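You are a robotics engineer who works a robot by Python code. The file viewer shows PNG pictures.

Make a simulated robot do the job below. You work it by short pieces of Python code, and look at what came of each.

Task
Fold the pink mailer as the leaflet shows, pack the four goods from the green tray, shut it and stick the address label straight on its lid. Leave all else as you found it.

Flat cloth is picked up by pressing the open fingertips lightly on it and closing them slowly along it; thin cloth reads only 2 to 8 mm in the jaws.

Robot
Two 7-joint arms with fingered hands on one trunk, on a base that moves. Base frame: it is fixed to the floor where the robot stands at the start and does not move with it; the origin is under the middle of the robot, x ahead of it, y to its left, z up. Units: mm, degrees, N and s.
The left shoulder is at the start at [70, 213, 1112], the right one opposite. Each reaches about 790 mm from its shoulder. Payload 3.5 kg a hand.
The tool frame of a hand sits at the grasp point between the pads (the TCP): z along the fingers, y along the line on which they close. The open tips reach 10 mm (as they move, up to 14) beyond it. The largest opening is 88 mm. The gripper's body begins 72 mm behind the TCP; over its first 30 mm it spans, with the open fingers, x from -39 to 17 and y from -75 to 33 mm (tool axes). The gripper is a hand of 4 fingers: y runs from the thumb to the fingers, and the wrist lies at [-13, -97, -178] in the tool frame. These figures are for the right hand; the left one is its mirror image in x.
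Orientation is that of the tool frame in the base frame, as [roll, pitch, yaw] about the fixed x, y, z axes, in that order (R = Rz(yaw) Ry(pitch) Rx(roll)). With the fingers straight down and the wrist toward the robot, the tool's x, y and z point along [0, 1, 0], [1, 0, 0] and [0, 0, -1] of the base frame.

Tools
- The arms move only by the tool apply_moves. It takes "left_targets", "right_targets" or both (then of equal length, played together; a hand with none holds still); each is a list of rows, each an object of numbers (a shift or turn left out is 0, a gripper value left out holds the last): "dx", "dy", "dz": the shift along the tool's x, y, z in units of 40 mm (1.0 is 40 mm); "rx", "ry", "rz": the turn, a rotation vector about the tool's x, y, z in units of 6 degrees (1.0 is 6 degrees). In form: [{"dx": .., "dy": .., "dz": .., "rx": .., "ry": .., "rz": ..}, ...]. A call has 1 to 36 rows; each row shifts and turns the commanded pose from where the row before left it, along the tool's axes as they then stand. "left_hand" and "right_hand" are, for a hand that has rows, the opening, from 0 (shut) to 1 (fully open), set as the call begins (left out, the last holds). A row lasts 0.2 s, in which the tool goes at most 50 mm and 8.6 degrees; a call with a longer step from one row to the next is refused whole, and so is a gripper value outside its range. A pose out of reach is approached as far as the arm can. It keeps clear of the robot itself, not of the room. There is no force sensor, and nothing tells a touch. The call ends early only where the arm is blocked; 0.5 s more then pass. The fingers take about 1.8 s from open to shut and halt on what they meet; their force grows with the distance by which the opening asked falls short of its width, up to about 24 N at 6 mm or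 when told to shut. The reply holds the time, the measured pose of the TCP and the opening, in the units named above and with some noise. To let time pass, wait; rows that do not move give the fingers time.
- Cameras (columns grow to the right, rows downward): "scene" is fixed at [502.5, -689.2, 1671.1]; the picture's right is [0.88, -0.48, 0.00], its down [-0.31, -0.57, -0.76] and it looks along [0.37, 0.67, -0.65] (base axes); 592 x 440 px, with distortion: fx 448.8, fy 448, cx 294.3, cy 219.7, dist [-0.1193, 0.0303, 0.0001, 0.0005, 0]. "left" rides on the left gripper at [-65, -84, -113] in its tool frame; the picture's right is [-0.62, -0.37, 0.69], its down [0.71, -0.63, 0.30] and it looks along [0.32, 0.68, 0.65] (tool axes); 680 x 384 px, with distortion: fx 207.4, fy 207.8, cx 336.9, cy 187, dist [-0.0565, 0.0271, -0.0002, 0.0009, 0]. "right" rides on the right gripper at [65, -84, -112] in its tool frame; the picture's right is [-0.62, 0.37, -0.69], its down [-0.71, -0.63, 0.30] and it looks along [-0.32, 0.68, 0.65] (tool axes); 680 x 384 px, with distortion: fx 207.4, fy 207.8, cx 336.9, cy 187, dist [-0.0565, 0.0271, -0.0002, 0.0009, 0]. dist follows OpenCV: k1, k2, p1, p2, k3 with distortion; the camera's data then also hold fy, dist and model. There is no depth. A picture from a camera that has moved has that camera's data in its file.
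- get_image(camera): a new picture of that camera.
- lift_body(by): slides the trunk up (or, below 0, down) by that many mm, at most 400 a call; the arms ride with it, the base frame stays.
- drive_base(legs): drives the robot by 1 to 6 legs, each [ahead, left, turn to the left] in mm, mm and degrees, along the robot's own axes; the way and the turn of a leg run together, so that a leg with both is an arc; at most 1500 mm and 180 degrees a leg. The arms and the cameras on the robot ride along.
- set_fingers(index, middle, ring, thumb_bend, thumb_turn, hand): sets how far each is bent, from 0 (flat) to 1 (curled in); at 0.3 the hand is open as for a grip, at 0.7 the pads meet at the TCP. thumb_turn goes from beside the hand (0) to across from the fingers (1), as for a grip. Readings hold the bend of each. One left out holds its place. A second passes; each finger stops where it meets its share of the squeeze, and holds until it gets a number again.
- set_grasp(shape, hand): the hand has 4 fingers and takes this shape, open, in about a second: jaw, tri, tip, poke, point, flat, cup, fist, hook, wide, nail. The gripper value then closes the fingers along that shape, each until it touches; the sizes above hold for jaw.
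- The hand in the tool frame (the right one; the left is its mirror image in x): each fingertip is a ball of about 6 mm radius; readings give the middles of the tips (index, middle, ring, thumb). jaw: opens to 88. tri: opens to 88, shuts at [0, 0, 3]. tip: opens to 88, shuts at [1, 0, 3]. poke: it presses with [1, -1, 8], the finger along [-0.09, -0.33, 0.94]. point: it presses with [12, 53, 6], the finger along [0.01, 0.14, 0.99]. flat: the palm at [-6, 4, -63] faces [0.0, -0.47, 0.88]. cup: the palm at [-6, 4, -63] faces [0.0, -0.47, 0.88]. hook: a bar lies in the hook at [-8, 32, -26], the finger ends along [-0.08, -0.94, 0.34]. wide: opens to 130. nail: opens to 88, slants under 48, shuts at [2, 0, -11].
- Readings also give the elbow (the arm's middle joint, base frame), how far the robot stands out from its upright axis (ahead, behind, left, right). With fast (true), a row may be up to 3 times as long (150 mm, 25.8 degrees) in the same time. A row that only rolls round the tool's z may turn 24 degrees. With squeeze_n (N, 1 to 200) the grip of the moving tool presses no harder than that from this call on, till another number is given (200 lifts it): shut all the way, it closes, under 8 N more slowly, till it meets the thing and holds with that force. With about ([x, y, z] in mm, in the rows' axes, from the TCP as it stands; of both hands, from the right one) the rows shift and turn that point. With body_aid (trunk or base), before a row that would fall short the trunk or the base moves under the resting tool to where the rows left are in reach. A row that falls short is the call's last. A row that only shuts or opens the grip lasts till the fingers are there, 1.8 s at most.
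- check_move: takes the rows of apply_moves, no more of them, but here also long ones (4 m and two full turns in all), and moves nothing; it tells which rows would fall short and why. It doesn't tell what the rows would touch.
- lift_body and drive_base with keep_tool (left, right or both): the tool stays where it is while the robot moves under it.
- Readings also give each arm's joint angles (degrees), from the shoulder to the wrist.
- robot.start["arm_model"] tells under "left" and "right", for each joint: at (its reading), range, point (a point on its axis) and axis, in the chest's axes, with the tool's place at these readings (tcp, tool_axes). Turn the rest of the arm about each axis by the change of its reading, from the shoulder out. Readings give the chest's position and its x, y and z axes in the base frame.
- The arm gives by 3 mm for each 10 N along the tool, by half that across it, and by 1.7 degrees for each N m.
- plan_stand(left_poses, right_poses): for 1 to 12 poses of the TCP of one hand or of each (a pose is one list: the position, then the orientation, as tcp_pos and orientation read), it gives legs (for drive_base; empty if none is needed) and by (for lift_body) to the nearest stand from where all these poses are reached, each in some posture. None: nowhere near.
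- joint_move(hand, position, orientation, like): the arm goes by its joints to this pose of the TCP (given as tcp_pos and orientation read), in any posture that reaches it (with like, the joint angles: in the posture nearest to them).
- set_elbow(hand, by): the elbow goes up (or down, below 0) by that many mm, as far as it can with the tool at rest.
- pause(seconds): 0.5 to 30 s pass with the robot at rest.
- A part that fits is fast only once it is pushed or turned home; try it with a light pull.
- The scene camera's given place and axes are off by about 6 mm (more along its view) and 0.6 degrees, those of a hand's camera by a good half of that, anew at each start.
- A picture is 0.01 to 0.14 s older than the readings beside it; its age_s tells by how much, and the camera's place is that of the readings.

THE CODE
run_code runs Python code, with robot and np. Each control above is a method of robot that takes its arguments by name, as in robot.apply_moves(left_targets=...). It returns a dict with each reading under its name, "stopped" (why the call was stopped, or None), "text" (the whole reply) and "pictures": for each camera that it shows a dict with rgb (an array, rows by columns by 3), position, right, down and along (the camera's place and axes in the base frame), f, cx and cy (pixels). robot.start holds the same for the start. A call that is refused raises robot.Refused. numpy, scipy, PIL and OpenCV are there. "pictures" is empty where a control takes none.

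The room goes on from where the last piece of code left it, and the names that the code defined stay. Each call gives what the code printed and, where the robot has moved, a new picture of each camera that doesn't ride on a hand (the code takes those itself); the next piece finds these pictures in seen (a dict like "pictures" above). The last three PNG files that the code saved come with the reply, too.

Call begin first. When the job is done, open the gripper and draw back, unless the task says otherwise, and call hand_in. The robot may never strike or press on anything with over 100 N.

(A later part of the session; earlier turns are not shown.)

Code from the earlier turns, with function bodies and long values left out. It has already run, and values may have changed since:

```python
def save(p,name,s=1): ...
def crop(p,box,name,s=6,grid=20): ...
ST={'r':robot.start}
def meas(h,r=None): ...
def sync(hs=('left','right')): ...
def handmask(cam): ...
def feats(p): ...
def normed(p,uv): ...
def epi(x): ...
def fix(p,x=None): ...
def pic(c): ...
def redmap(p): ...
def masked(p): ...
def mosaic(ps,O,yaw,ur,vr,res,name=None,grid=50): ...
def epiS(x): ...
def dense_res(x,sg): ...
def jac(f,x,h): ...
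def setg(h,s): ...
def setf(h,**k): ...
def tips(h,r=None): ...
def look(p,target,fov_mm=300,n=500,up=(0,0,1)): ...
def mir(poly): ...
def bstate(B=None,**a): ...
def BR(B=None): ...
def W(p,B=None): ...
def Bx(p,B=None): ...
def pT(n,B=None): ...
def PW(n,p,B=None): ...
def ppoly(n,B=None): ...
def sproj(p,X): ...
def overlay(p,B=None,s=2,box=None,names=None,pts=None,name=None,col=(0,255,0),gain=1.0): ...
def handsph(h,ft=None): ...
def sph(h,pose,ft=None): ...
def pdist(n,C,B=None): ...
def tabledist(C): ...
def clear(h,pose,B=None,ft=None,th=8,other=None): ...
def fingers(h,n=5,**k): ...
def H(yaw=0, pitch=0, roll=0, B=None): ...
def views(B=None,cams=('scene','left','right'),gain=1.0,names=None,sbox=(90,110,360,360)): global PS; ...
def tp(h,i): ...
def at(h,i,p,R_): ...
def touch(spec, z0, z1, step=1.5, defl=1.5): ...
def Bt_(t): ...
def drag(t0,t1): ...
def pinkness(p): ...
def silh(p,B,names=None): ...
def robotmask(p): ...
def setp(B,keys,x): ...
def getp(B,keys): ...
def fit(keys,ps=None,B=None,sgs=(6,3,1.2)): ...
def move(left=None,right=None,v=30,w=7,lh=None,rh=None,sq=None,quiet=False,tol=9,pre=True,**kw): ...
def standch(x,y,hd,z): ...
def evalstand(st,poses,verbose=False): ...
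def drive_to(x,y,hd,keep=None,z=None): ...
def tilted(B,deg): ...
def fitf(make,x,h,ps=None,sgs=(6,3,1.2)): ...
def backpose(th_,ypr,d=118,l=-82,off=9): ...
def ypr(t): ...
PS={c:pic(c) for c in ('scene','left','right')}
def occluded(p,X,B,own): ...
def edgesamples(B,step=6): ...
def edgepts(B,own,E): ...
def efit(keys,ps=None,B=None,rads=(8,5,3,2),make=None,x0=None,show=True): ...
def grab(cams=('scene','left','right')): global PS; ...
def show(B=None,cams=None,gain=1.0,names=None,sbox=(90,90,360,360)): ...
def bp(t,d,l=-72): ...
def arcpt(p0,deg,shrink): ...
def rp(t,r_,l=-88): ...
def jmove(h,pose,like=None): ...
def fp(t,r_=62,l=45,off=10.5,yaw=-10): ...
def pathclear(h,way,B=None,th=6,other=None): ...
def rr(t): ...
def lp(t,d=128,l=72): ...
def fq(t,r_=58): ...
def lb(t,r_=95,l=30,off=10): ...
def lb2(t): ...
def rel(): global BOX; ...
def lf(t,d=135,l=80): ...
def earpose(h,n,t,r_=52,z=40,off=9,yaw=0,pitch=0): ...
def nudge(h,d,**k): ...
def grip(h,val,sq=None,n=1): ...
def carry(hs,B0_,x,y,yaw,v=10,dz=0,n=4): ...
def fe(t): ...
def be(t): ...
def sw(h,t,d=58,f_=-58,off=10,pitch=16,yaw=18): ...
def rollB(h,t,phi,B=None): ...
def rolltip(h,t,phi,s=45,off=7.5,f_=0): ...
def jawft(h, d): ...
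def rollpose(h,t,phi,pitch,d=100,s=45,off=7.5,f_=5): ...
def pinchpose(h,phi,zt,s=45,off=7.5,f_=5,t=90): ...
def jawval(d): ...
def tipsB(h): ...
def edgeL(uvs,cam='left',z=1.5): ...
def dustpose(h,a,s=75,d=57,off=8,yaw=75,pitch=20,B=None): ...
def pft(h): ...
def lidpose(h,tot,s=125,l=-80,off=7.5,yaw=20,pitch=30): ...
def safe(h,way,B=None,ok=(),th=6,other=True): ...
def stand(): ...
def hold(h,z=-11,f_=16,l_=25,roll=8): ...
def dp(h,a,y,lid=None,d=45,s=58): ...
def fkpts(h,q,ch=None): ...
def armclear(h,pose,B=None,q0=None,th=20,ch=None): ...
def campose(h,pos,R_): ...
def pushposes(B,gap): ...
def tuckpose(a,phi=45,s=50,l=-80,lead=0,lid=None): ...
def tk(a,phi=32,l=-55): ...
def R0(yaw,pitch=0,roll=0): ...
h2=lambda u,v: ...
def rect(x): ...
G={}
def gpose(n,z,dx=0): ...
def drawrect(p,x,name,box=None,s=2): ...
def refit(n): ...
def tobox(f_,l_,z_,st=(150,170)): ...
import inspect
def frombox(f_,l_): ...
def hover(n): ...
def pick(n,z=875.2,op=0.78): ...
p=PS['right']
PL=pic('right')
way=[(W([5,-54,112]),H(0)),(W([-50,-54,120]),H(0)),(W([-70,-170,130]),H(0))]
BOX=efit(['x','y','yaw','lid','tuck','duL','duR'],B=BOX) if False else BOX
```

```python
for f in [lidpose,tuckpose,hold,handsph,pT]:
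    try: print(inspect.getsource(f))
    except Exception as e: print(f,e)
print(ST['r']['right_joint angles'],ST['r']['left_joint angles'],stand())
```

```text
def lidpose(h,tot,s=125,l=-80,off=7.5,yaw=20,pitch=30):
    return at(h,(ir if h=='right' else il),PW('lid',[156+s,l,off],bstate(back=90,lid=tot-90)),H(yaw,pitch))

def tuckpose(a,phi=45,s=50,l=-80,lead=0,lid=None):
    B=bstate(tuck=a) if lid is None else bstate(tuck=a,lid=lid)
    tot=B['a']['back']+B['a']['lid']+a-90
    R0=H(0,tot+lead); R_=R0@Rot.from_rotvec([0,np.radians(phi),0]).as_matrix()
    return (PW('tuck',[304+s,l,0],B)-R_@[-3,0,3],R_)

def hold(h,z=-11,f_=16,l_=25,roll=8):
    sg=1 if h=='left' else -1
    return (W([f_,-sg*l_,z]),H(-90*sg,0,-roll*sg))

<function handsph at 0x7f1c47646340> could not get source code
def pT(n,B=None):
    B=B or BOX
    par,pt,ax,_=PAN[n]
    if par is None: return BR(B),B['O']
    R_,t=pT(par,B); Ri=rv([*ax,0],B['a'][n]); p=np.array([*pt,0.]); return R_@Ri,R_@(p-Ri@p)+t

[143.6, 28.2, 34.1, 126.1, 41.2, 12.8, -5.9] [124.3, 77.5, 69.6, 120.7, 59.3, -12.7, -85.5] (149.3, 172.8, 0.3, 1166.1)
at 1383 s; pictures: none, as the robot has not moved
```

```python
move(right=(W([-90,-170,230]),H(0)),v=24)
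setg('right','flat'); grip('right',1.0,sq=200,n=6)
print(ST['r']['right_bend'])
o,l=handsph('right',None)
for a,b in zip(o,l): print(b,a.round(0),end=' | ')
grab(); show(BOX)
```

```text
right [ 616.5    0.6 1093.2] err [0.7 1.  1.7] [-0.  0.  0.] gap 62.7
right gap 80.7 [[10.6, 80.8, -20.9], [-8.8, 89.7, -17.1], [-27.9, 82.0, -19.7], [33.3, 47.3, -38.8]]
[0.01, 0.0, 0.0, 0.7, 0.0]
index1 [  9.  28. -67.   9.] | index1 [  9.  34. -64.   9.] | index1 [  9.  40. -61.   9.] | index1 [  9.  46. -58.   9.] | index1 [ 10.  51. -56.   9.] | index1 [ 10.  57. -53.   9.] | index1 [ 10.  63. -50.   8.] | index [ 10.  63. -50.   8.] | index [ 10.  67. -44.   8.] | index [ 10.  70. -38.   7.] | index [ 10.  74. -32.   7.] | index [ 10.  77. -27.   6.] | index [ 11.  81. -21.   6.] | middle1 [ -9.  28. -67.   9.] | middle1 [ -9.  33. -63.   9.] | middle1 [ -9.  39. -60.   9.] | middle1 [ -9.  44. -56.   9.] | middle1 [ -9.  50. -53.   9.] | middle1 [ -9.  55. -49.   9.] | middle1 [ -9.  60. -45.   8.] | middle [ -9.  60. -45.   8.] | middle [ -9.  65. -41.   8.] | middle [ -9.  69. -37.   7.] | middle [ -9.  73. -33.   7.] | middle [ -9.  77. -29.   7.] | middle [ -9.  81. -25.   7.] | middle [ -9.  86. -21.   6.] | middle [ -9.  90. -17.   6.] | ring1 [-27.  28. -67.   9.] | ring1 [-27.  34. -64.   9.] | ring1 [-27.  39. -60.   9.] | ring1 [-27.  45. -57.   9.] | ring1 [-27.  50. -53.   9.] | ring1 [-27.  56. -50.   9.] | ring1 [-27.  61. -47.   8.] | ring [-27.  61. -47.   8.] | ring [-28.  65. -41.   8.] | ring [-28.  70. -36.   7.] | ring [-28.  74. -30.   7.] | ring [-28.  78. -25.   6.] | ring [-28.  82. -20.   6.] | thumb1 [  0. -27. -78.  14.] | thumb1 [  2. -22. -75.  13.] | thumb1 [  5. -17. -71.  13.] | thumb1 [  7. -12. -68.  12.] | thumb1 [ 10.  -7. -65.  11.] | thumb1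 [ 12.  -2. -61.  11.] | thumb1 [ 14.   3. -58.  10.] | thumb [ 14.   3. -58.   9.] | thumb [ 16.   8. -56.   9.] | thumb [ 19.  13. -54.   8.] | thumb [ 21.  18. -52.   8.] | thumb [ 23.  23. -49.   8.] | thumb [ 25.  28. -47.   7.] | thumb [ 27.  33. -45.   7.] | thumb [ 29.  38. -43.   7.] | thumb [ 31.  42. -41.   6.] | thumb [ 33.  47. -39.   6.] | palm [  8.  24. -70.  11.] | palm [  8.  19. -73.  12.] | palm [  7.  14. -75.  12.] | palm [  7.  10. -78.  13.] | palm [  6.   5. -81.  13.] | palm [  6.   0. -83.  14.] | palm [  6.  -5. -86.  15.] | palm [  5.  -9. -89.  15.] | palm [  5. -14. -92.  16.] | palm [  4. -19. -94.  17.] | palm [  4. -24. -97.  17.] | palm [   3.  -28. -100.   18.] | palm [   3.  -33. -102.   18.] | palm [   3.  -38. -105.   19.] | palm [ -9.  24. -70.  11.] | palm [ -9.  19. -73.  12.] | palm [ -9.  14. -75.  12.] | palm [ -9.  10. -78.  13.] | palm [ -9.   5. -81.  13.] | palm [ -9.   0. -83.  14.] | palm [ -9.  -5. -86.  15.] | palm [ -9.  -9. -89.  15.] | palm [ -9. -14. -92.  16.] | palm [ -9. -19. -94.  17.] | palm [ -9. -24. -97.  17.] | palm [  -9.  -28. -100.   18.] | palm [  -9.  -33. -102.   18.] | palm [  -9.  -38. -105.   19.] | palm [-27.  24. -70.  11.] | palm [-27.  19. -73.  12.] | palm [-26.  14. -75.  12.] | palm [-26.  10. -78.  13.] | palm [-25.   5. -81.  13.] | palm [-25.   0. -83.  14.] | palm [-25.  -5. -86.  15.] | palm [-24.  -9. -89.  15.] | palm [-24. -14. -92.  16.] | palm [-23. -19. -94.  17.] | palm [-23. -24. -97.  17.] | palm [ -23.  -28. -100.   18.] | palm [ -22.  -33. -102.   18.] | palm [ -22.  -38. -105.   19.] | wrist [ -13.  -62. -128.   35.] | wrist [ -13.  -65. -133.   35.] | wrist [ -13.  -68. -137.   35.] | wrist [ -13.  -72. -142.   35.] | wrist [ -13.  -75. -146.   35.] | wrist [ -13.  -78. -151.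   35.] | wrist [ -13.  -81. -155.   36.] | wrist [ -13.  -84. -160.   36.] | wrist [ -13.  -87. -164.   36.] | wrist [ -13.  -91. -169.   36.] | wrist [ -13.  -94. -173.   36.] | wrist [ -13.  -97. -178.   36.] | cam [  65.  -90. -118.   18.] | cam [  65.  -90. -118.   18.] | cam [  60.  -90. -120.   10.] | cam [  54.  -89. -122.   10.] | cam [  49.  -88. -123.   10.] | cam [  43.  -87. -125.   10.] | cam [  38.  -86. -127.   10.] | cam [  32.  -84. -128.   10.] | cam [  27.  -83. -130.   10.] | cam [  21.  -82. -132.   10.] | cam [  16.  -81. -133.   10.] | cam [  10.  -80. -135.   10.] |
at 1392 s; pictures: scene, a.png, b.png, c.png
```

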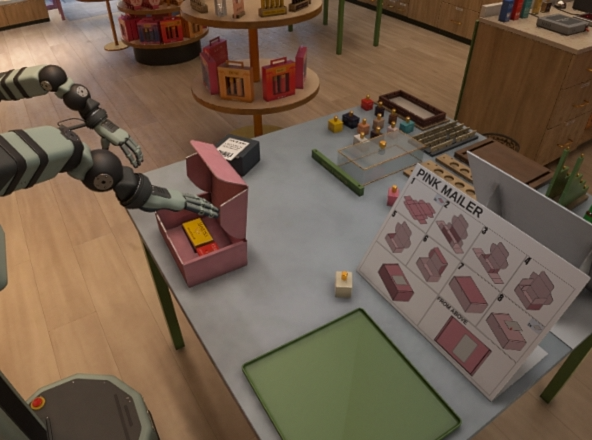

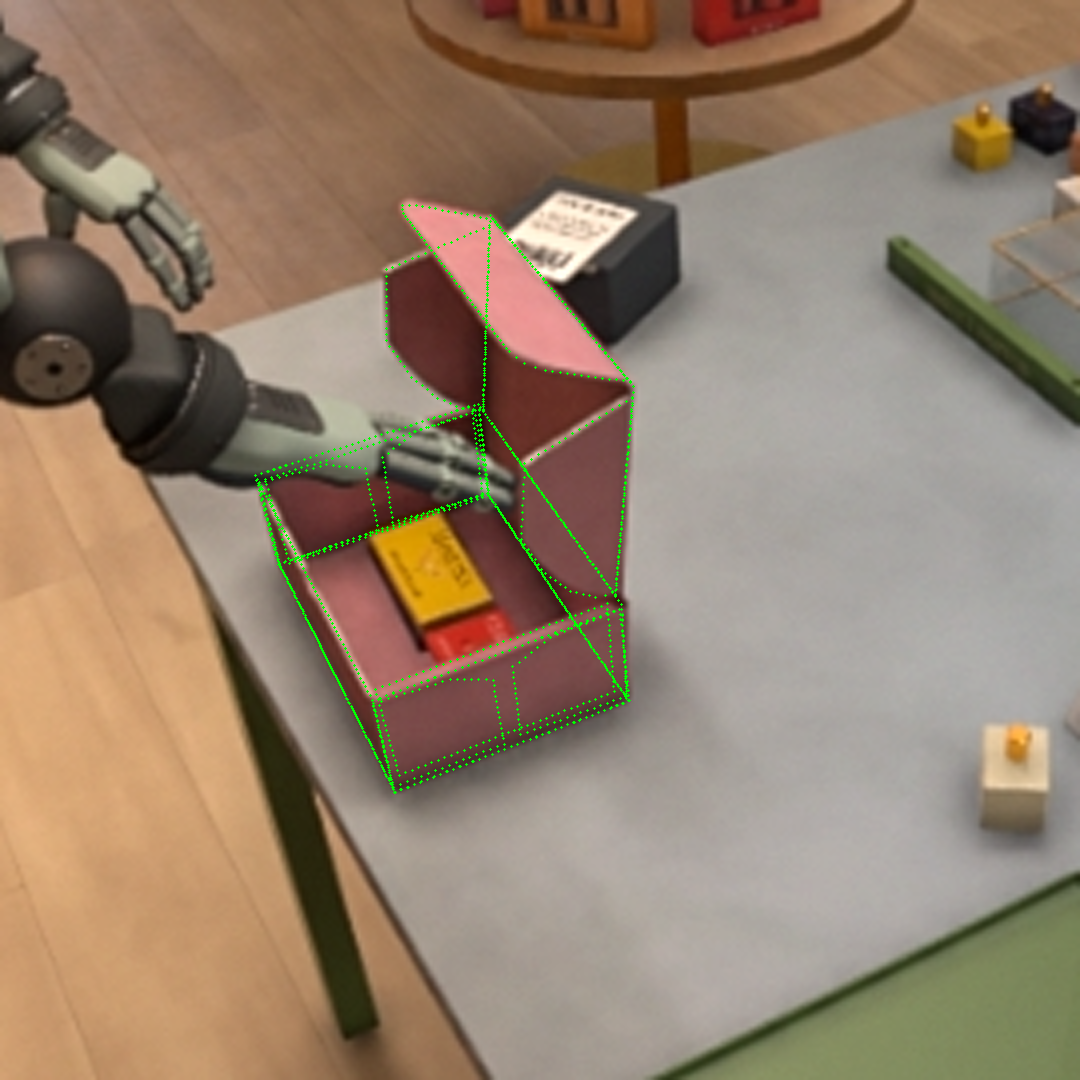

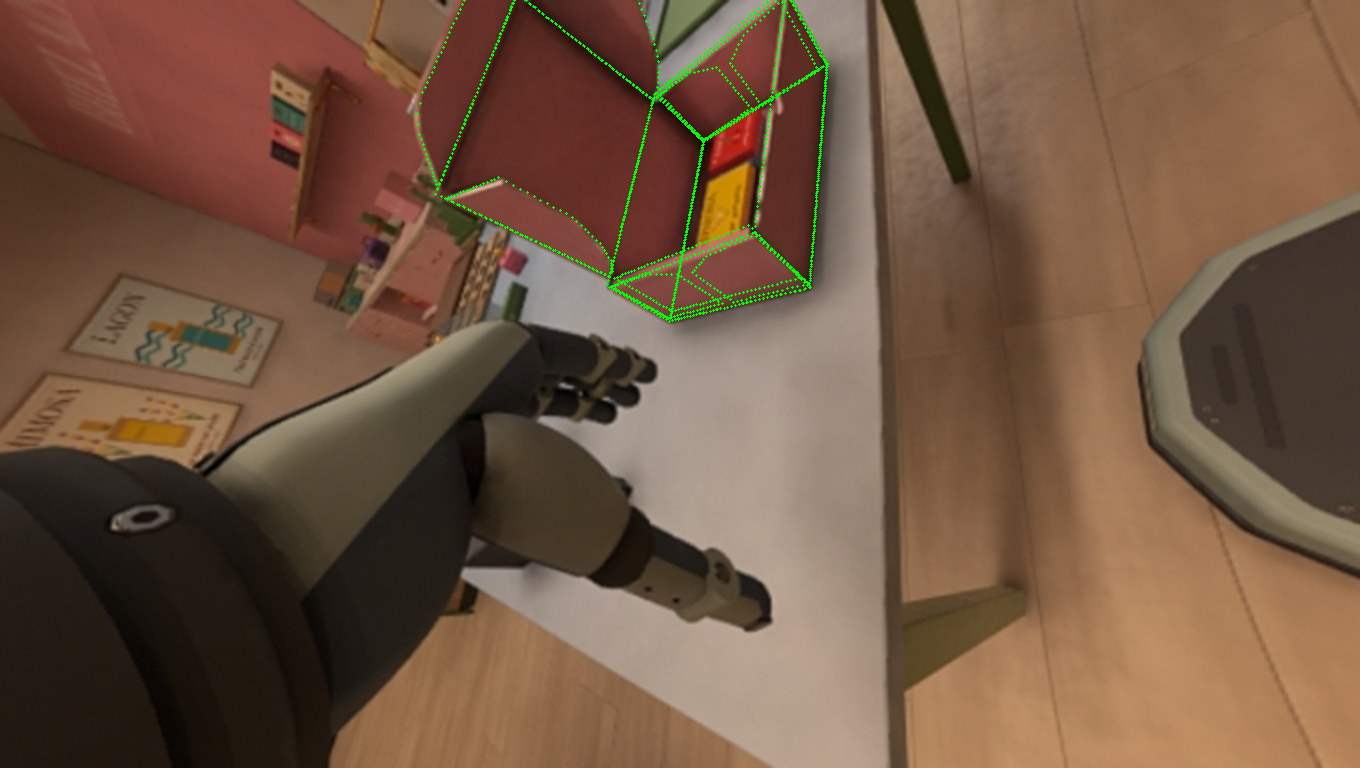

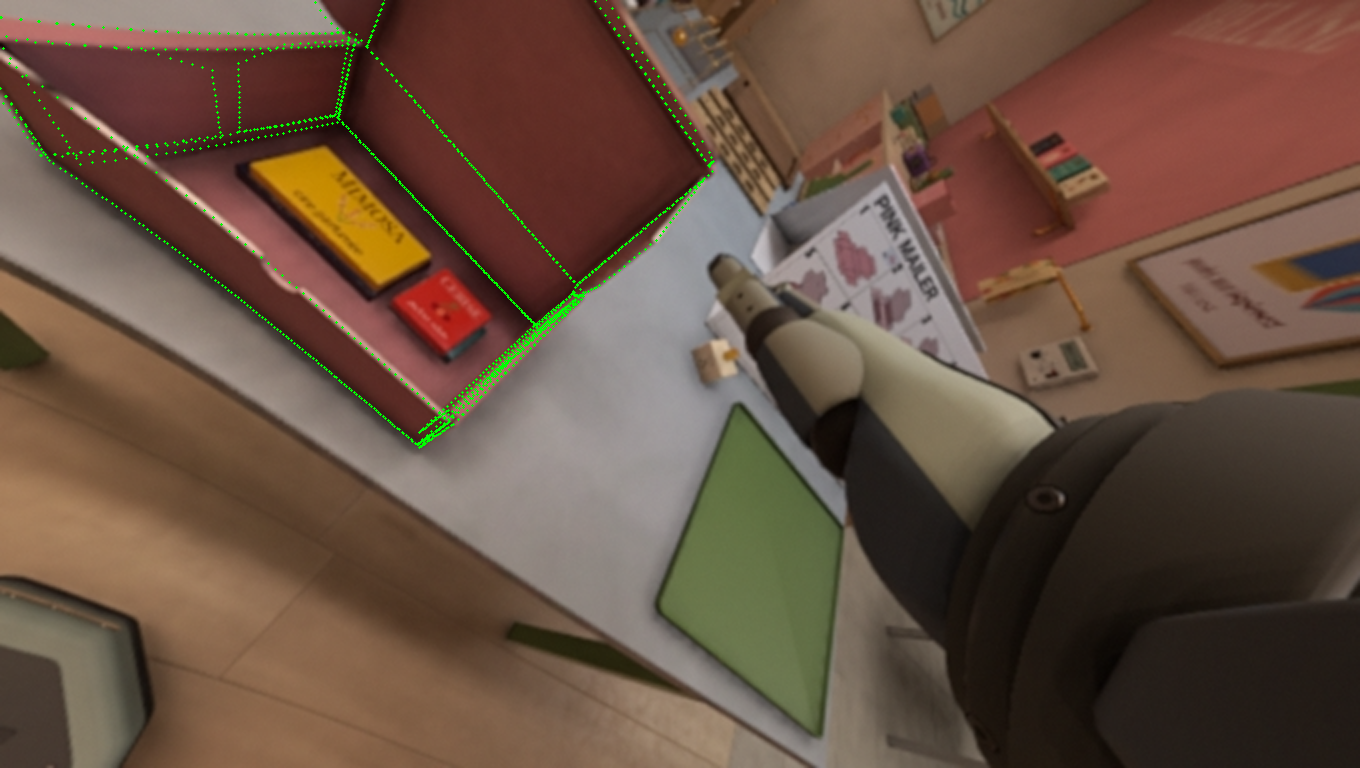

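```python
BOX=efit(['x','y','yaw','back','lid','tuck','duL','duR'],B=BOX,rads=(3,2))
def BT(th,**k): return bstate(BOX,lid=180-th-BOX['a']['back'],**k)
PADC=np.array([-9,67.3,-24.4])
def cornerpose(th,gap=0,l=-10,yaw=0):
    gam=np.interp(th,[30,40,55,70,85,100],[12,12,15,22,33,47]); R_=H(yaw,39-gam)
    C=PW('lid',[305,l,-1.5],BT(th))
    return at('right',PADC+gap*np.array([0,-.63,.78]),C,R_)
th0=180-BOX['a']['back']-BOX['a']['lid']; print(th0)
for th in (th0,90,80,70,60,50,40):
    ps=cornerpose(th); print(round(th),Bx(ps[0]).round(),clear('right',ps,BT(th),th=8),armclear('right',ps,BT(th))[:2])
Lv=campose('left',W([-50,205,190]),H(-45)); print(Bx(Lv[0]),clear('left',Lv,BOX,th=15,other=(cornerpose(45),None)))
for st in [(150,170,0,1170),(150,170,0,1230),(100,190,0,1200),(100,220,0,1230),(150,220,0,1230)]:
    print(st,evalstand(st,[('right',cornerpose(t)) for t in (th0,80,60,40)]+[('left',Lv)],verbose=True))
```

```text
x=704.4(0.4) y=170.6(0.3) yaw=0.5(0.2) back=85.5(0.9) lid=-2.5(1.5) tuck=70.3(1.3) duL=85.7(2.3) duR=85.2(1.0) n 1304 med 0.54
97.02394650338204
97 [ 34.  -1. 208.] {'lid': ('ring', 2.4), 'tuck': ('thumb1', -2.3)} ({}, array([135.,  -6.,  42.,  76.,  43., -24.,  -4.]))
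90 [ 18.  -1. 202.] {'lid': ('ring', 2.4), 'tuck': ('thumb1', -1.7)} ({}, array([138.,  -3.,  45.,  89.,  44., -11.,   2.]))
80 [ -3.  -1. 190.] {'lid': ('ring', 2.4), 'tuck': ('thumb1', 0.3)} ({}, array([140.,  -2.,  47., 102.,  46.,   4.,  11.]))
70 [-24.  -1. 176.] {'lid': ('ring', 2.4), 'tuck': ('thumb', 1.9)} ({}, array([141.,  -5.,  47., 111.,  50.,  17.,  21.]))
60 [-44.  -1. 161.] {'lid': ('ring', 2.4), 'tuck': ('ring', 2.4)} ({}, array([141.,  -9.,  48., 118.,  55.,  25.,  32.]))
50 [-62.  -1. 143.] {'lid': ('ring', 2.3), 'tuck': ('ring', 2.4)} ({}, array([140., -16.,  48., 122.,  61.,  31.,  44.]))
40 [-79.  -1. 123.] {'lid': ('ring', 2.3), 'tuck': ('ring', 2.5)} ({}, array([137., -22.,  47., 125.,  67.,  34.,  56.]))
[ 55.4 191.6  77.5] {}
right [134.7  -6.8  41.8  75.7  43.1 -23.7  -3.3] 0.0 16
right [140.8  -4.6  44.9 101.3  44.2   3.8  12.2] 0.0 18
right [141.7 -12.3  46.  117.2  52.9  24.4  33.6] 0.0 11
right [135.2 -22.   47.8 123.6  69.3  33.8  55.6] 0.0 1
left [101.9  41.   68.3  78.   40.5 -14.2 -89.2] 0.0 43
(150, 170, 0, 1170) 1.0000000000000036
right [128.3  -6.6  41.5  78.5  41.9 -15.3  -1.5] 0.0 16
right [132.7  -6.5  43.2 101.7  44.5  12.3  14.4] 0.0 16
right [130.9 -16.3  42.8 114.7  56.6  32.4  38.1] 0.0 7
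right [117.1 -22.   45.5 117.3  81.8  43.   59.4] 0.0 1
left [ 94.3  39.9  67.4  75.4  34.3 -11.7 -91.7] 0.0 50
(150, 170, 0, 1230) 1.0000000000045794
right [125.9  -8.8  34.7  62.7  38.3 -26.4  -8.2] 0.0 14
right [133.4  -4.7  37.8  92.   37.8   4.7   5.6] 0.0 18
right [133.3  -9.3  38.1 108.6  45.4  28.8  22.9] 0.0 14
right [127.9 -18.   37.4 115.1  58.4  40.4  42.9] 0.0 5
left [ 96.3  28.   65.4  57.2  35.8 -21.6 -91.3] 0.0 37
(100, 190, 0, 1200) 4.9701761344158335
right [123.9  -3.5  35.3  68.1  37.5 -20.  -10. ] 0.0 20
right [129.7   0.3  36.8  95.4  36.9  11.2   2.6] 0.0 23
right [127.8  -4.1  36.3 110.8  45.   36.4  19.5] 0.0 19
right [120.2 -12.2  35.5 115.9  61.2  49.2  41.2] 0.0 11
left [ 92.3  24.3  66.1  55.6  33.5 -18.4 -90. ] 0.0 36
(100, 220, 0, 1230) 10.795112595011995
right [129.9   1.4  40.   85.2  40.6 -11.9  -4.9] 0.0 24
right [133.5   2.1  40.7 108.1  42.3  16.6   9.6] 0.0 25
right [130.5  -7.4  39.7 121.4  54.9  39.3  34. ] 0.0 16
right [121.2 -22.   36.5 125.3  75.8  47.2  65.6] 0.0 1
left [ 93.7  34.7  68.8  76.5  34.9  -7.2 -87.2] 0.0 49
(150, 220, 0, 1230) 1.0000000000000036
at 1392 s; pictures: none, as the robot has not moved
```

```python
drive_to(100,220,0,keep='both',z=1210)
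fingers('right',thumb_bend=0.15,thumb_turn=0)
PADC=np.array([-9,70.5,-24.4])
def cornerpose(th,gap=0,l=-10,yaw=0):
    gam=np.interp(th,[30,40,55,70,85,100],[14,14,18,26,38,52]); R_=H(yaw,39-gam)
    C=PW('lid',[305,l,-1.5],BT(th))
    return at('right',PADC+gap*np.array([0,-.63,.78]),C,R_)
for th in (th0,90,80,70,60,50,40):
    ps=cornerpose(th); C,r,l=sph('right',ps); d=pdist('tuck',C,BT(th))-r; m=np.array(['thumb' in x or 'palm' in x for x in l])
    print(round(th),Bx(ps[0]).round(),clear('right',ps,BT(th),th=8),d[m].min().round(1),armclear('right',ps,BT(th))[:2])
```

```text
[103.5, 221.2, -0.3] [108.7, 220.6, 1209.0] [('left', array([-0.4,  0.7, -1.9])), ('right', array([ 0.9, -0.2, -0.5]))]
right [0.01, 0.0, 0.0, 0.11, 0.03] [[10.6, 80.8, -20.9], [-8.8, 89.7, -17.1], [-27.2, 81.6, -19.9], [91.4, -33.1, -73.3]]
97 [ 29.  -1. 215.] {'lid': ('ring', 0.9), 'tuck': ('ring', 0.6)} 19.3 ({}, array([126.,  -5.,  36.,  63.,  41., -31., -13.]))
90 [ 13.  -1. 208.] {'lid': ('ring', 0.8), 'tuck': ('ring', 0.6)} 19.8 ({}, array([129.,   1.,  41.,  78.,  42., -15.,  -9.]))
80 [ -9.  -1. 195.] {'lid': ('ring', 0.8), 'tuck': ('ring', 0.6)} 21.1 ({}, array([131.,   4.,  43.,  94.,  43.,   4.,  -2.]))
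70 [-30.  -1. 180.] {'lid': ('ring', 0.8), 'tuck': ('ring', 0.6)} 23.1 ({}, array([131.,   4.,  44., 105.,  45.,  20.,   6.]))
60 [-49.  -1. 163.] {'lid': ('ring', 0.7), 'tuck': ('ring', 0.7)} 27.5 ({}, array([130.,   2.,  43., 112.,  49.,  31.,  14.]))
50 [-67.  -1. 145.] {'lid': ('ring', 0.6), 'tuck': ('ring', 0.7)} 32.8 ({}, array([127.,  -1.,  43., 117.,  56.,  40.,  25.]))
40 [-84.  -1. 124.] {'lid': ('ring', 0.4), 'tuck': ('ring', 0.8)} 38.5 ({}, array([123.,  -6.,  42., 119.,  64.,  47.,  37.]))
at 1403 s; pictures: scene
```

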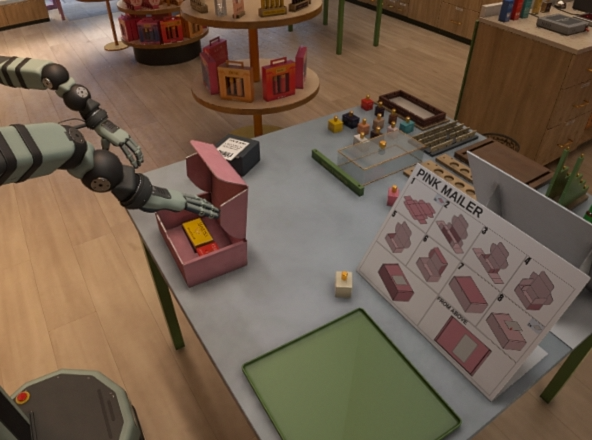

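```python
p0=cornerpose(th0,gap=10)
way=[(W([-70,-120,270]),H(0,-5)),(p0[0]+[-30,0,45],p0[1]),p0]
print(safe('right',way,th=5)); print(safe('left',[(W([20,230,130]),H(-45)),Lv]))
move(right=way[:2],left=[(W([20,230,130]),H(-45)),Lv],v=24); move(right=p0,v=10)
grab(); show(BOX)
```

```text
{}
{}
left [758.8 361.4 939.5] err [ 0.7 -1.2  0.5] [-0.1  0.1 -0.2] gap 81.1
right [ 712.6  171.3 1129.6] err [1.4 1.4 1.6] [-0.1 -0.2 -0.2] gap 134.3
right [ 742.   171.  1084.7] err [0.8 1.1 1.7] [-0.1 -0.3 -0.2] gap 134.3
at 1414 s; pictures: scene, a.png, b.png, c.png
```

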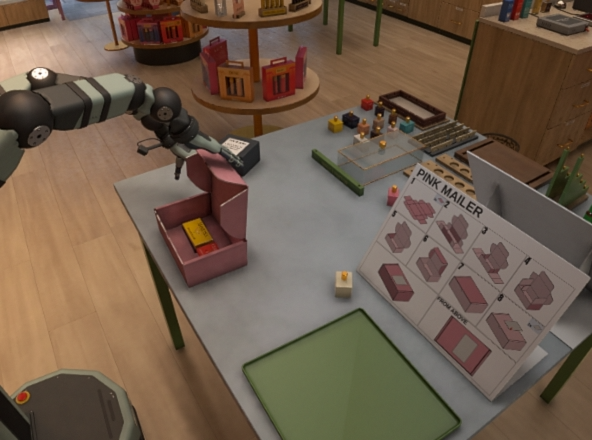

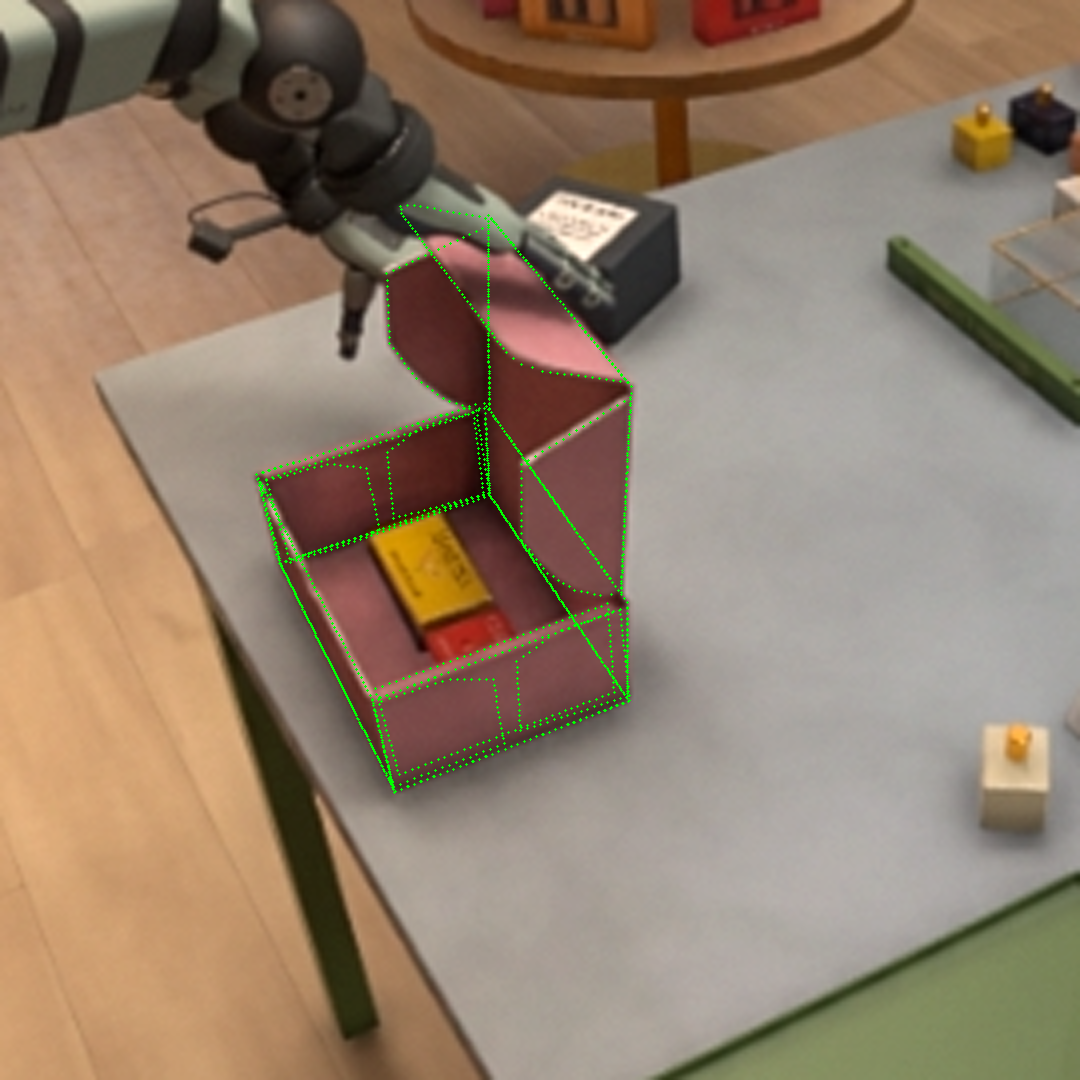

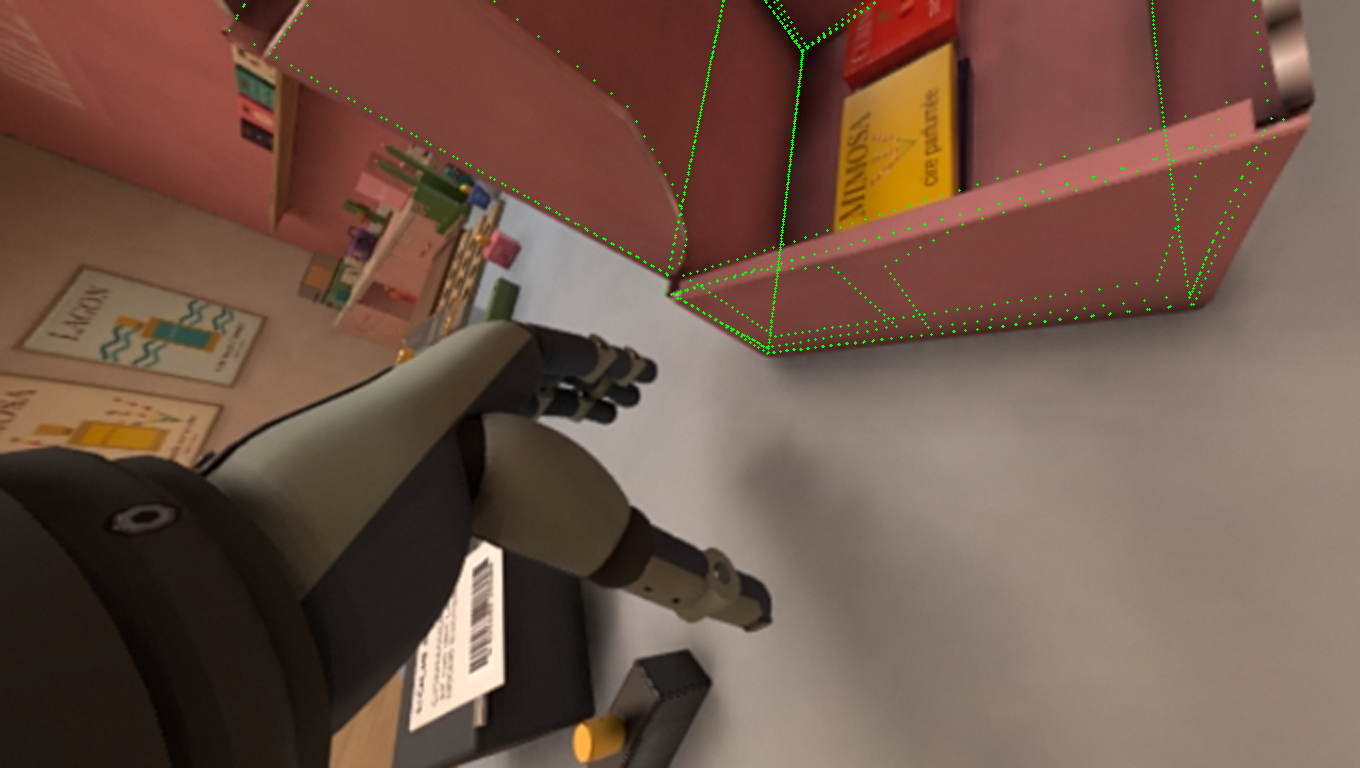

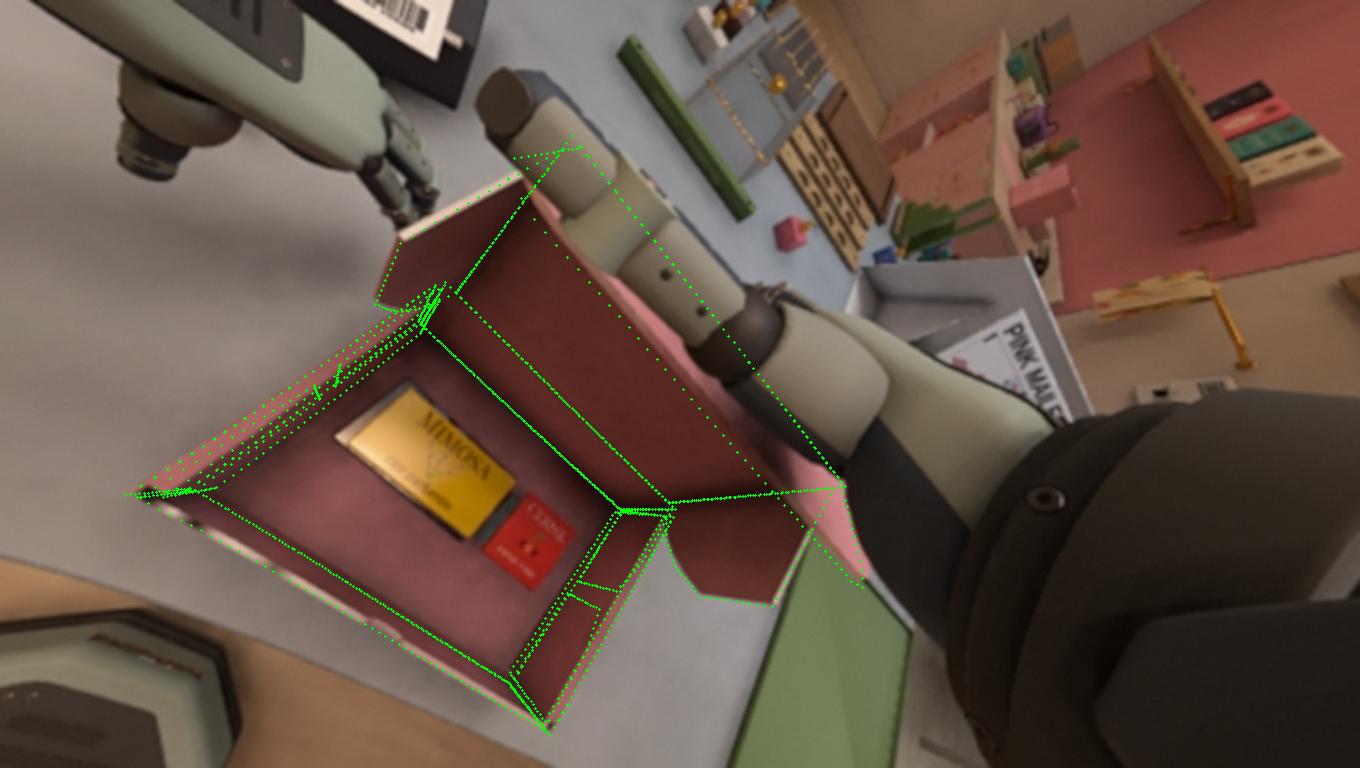

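```python
def arc(a,b,gap=-1,v=6,step=3):
    n=max(1,int(np.ceil(abs(b-a)/step)))
    return move(right=[cornerpose(t,gap) for t in np.linspace(a,b,n+1)],v=v,w=3)
def fitlid(th,keys=('x','y','yaw','lid','tuck','duL','duR'),**k):
    grab(); B=efit(list(keys),B=BT(th,**k),rads=(6,4,3,2)); print('theta',round(180-B['a']['back']-B['a']['lid'],1)); show(B); return B
sync(['right'])
arc(th0,76); B1=fitlid(76); print(ST['r']['right_bend'])
```

```text
right [ 685.9  167.6 1049.1] err [-0.3 -1.9 -1. ] [-0.2 -0.1  0.2] gap 134.3
x=704.2(0.2) y=172.0(0.3) yaw=0.4(0.1) lid=21.0(0.4) tuck=62.4(2.9) duL=86.8(0.9) duR=87.3(3.5) n 916 med 0.5
theta 73.6
[0.01, 0.0, 0.0, 0.11, 0.03]
at 1422 s; pictures: scene, a.png, b.png, c.png
```

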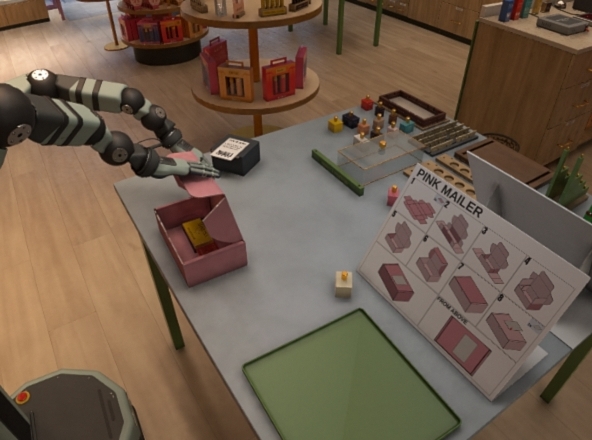

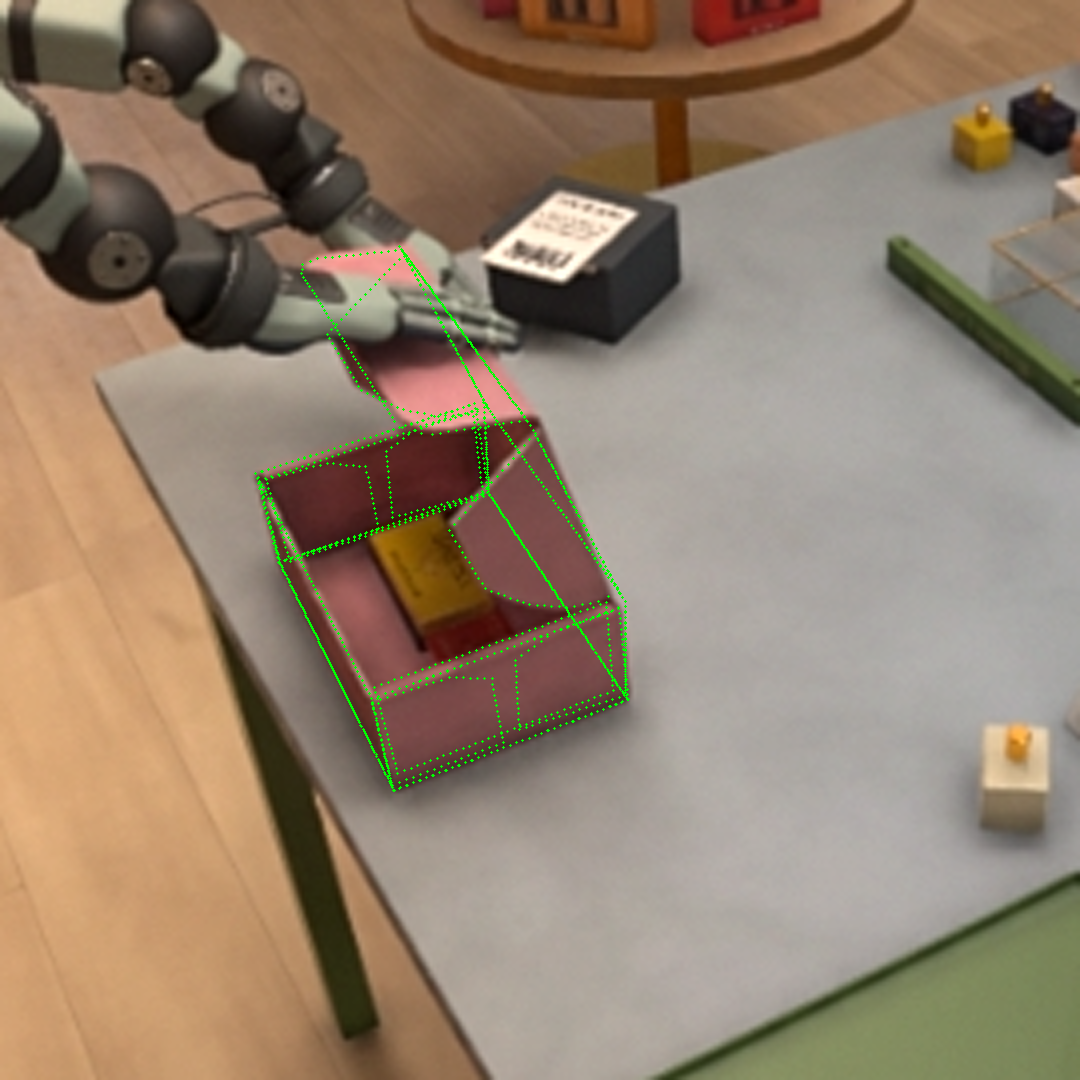

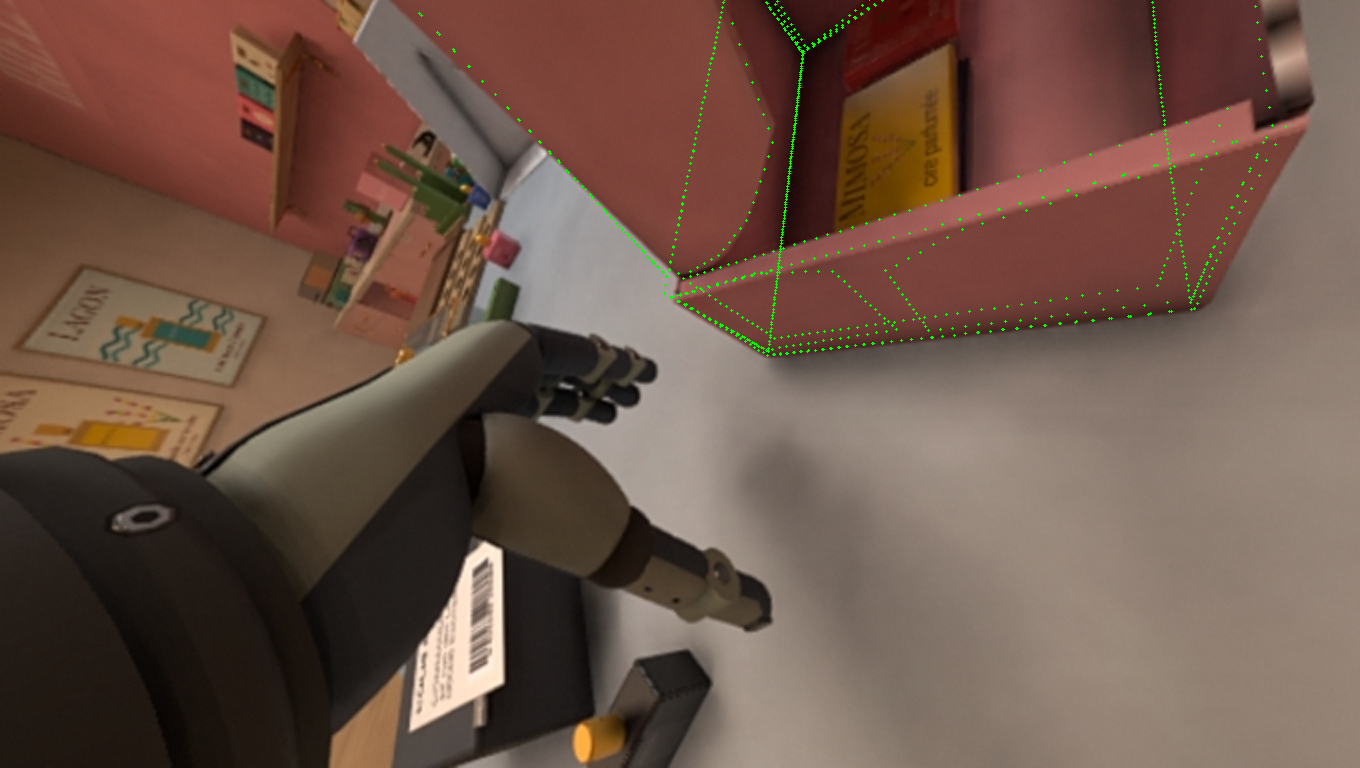

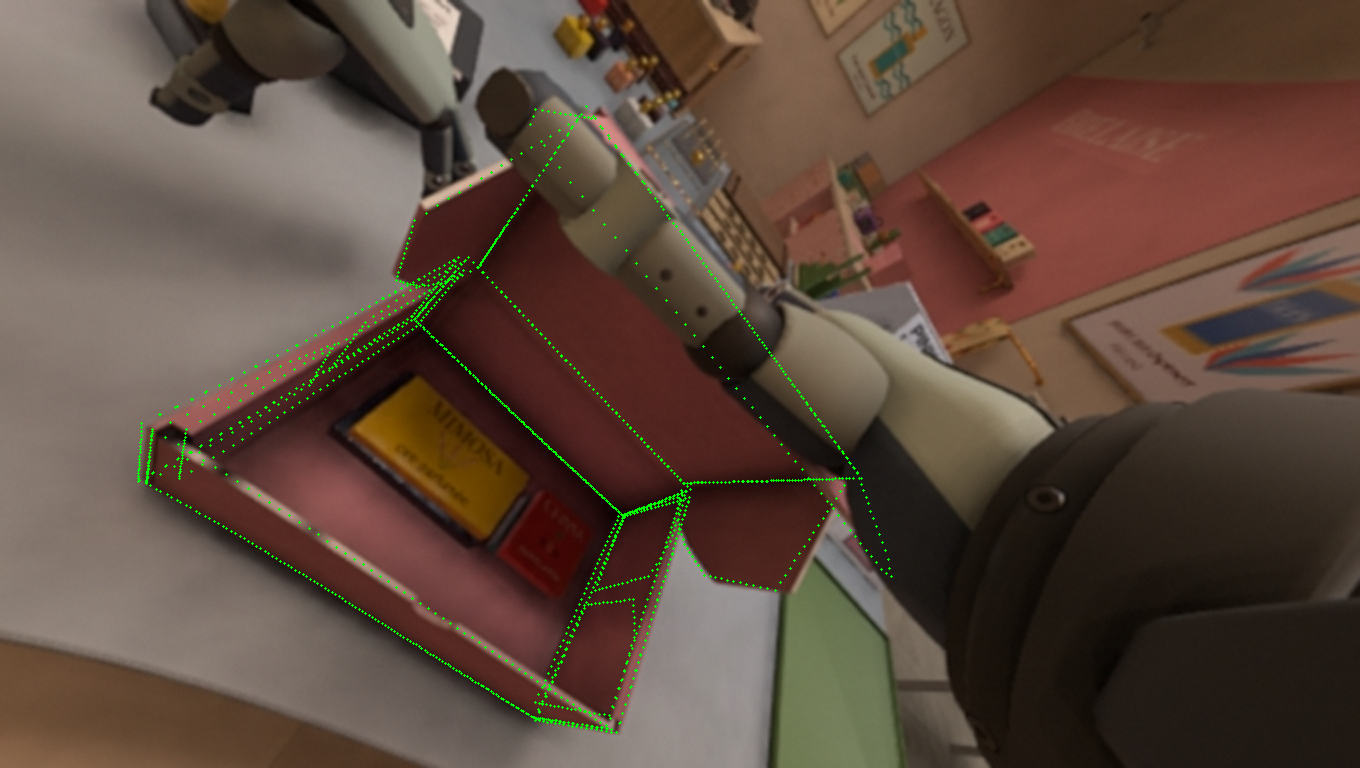

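```python
arc(76,66,v=3); B1=fitlid(64,keys=('x','y','yaw','back','lid','tuck','duL','duR')); print(ST['r']['right_bend'])
crop(PS['scene'],(140,150,270,300),'a.png',7); crop(PS['left'],(280,0,520,200),'b.png',5); crop(PS['right'],(60,60,460,380),'c.png',3)
```

```text
right [ 665.8  167.  1034.9] err [-0.5 -2.3  0.8] [ 0.1 -0.1  0.2] gap 134.3
x=704.6(0.2) y=172.0(0.3) yaw=0.4(0.1) back=92.1(0.7) lid=19.4(1.3) tuck=71.6(3.8) duL=86.0(0.6) duR=86.0(3.4) n 812 med 0.48
theta 68.4
[0.0, 0.0, 0.0, 0.13, 0.04]
at 1429 s; pictures: scene, a.png, b.png, c.png
```

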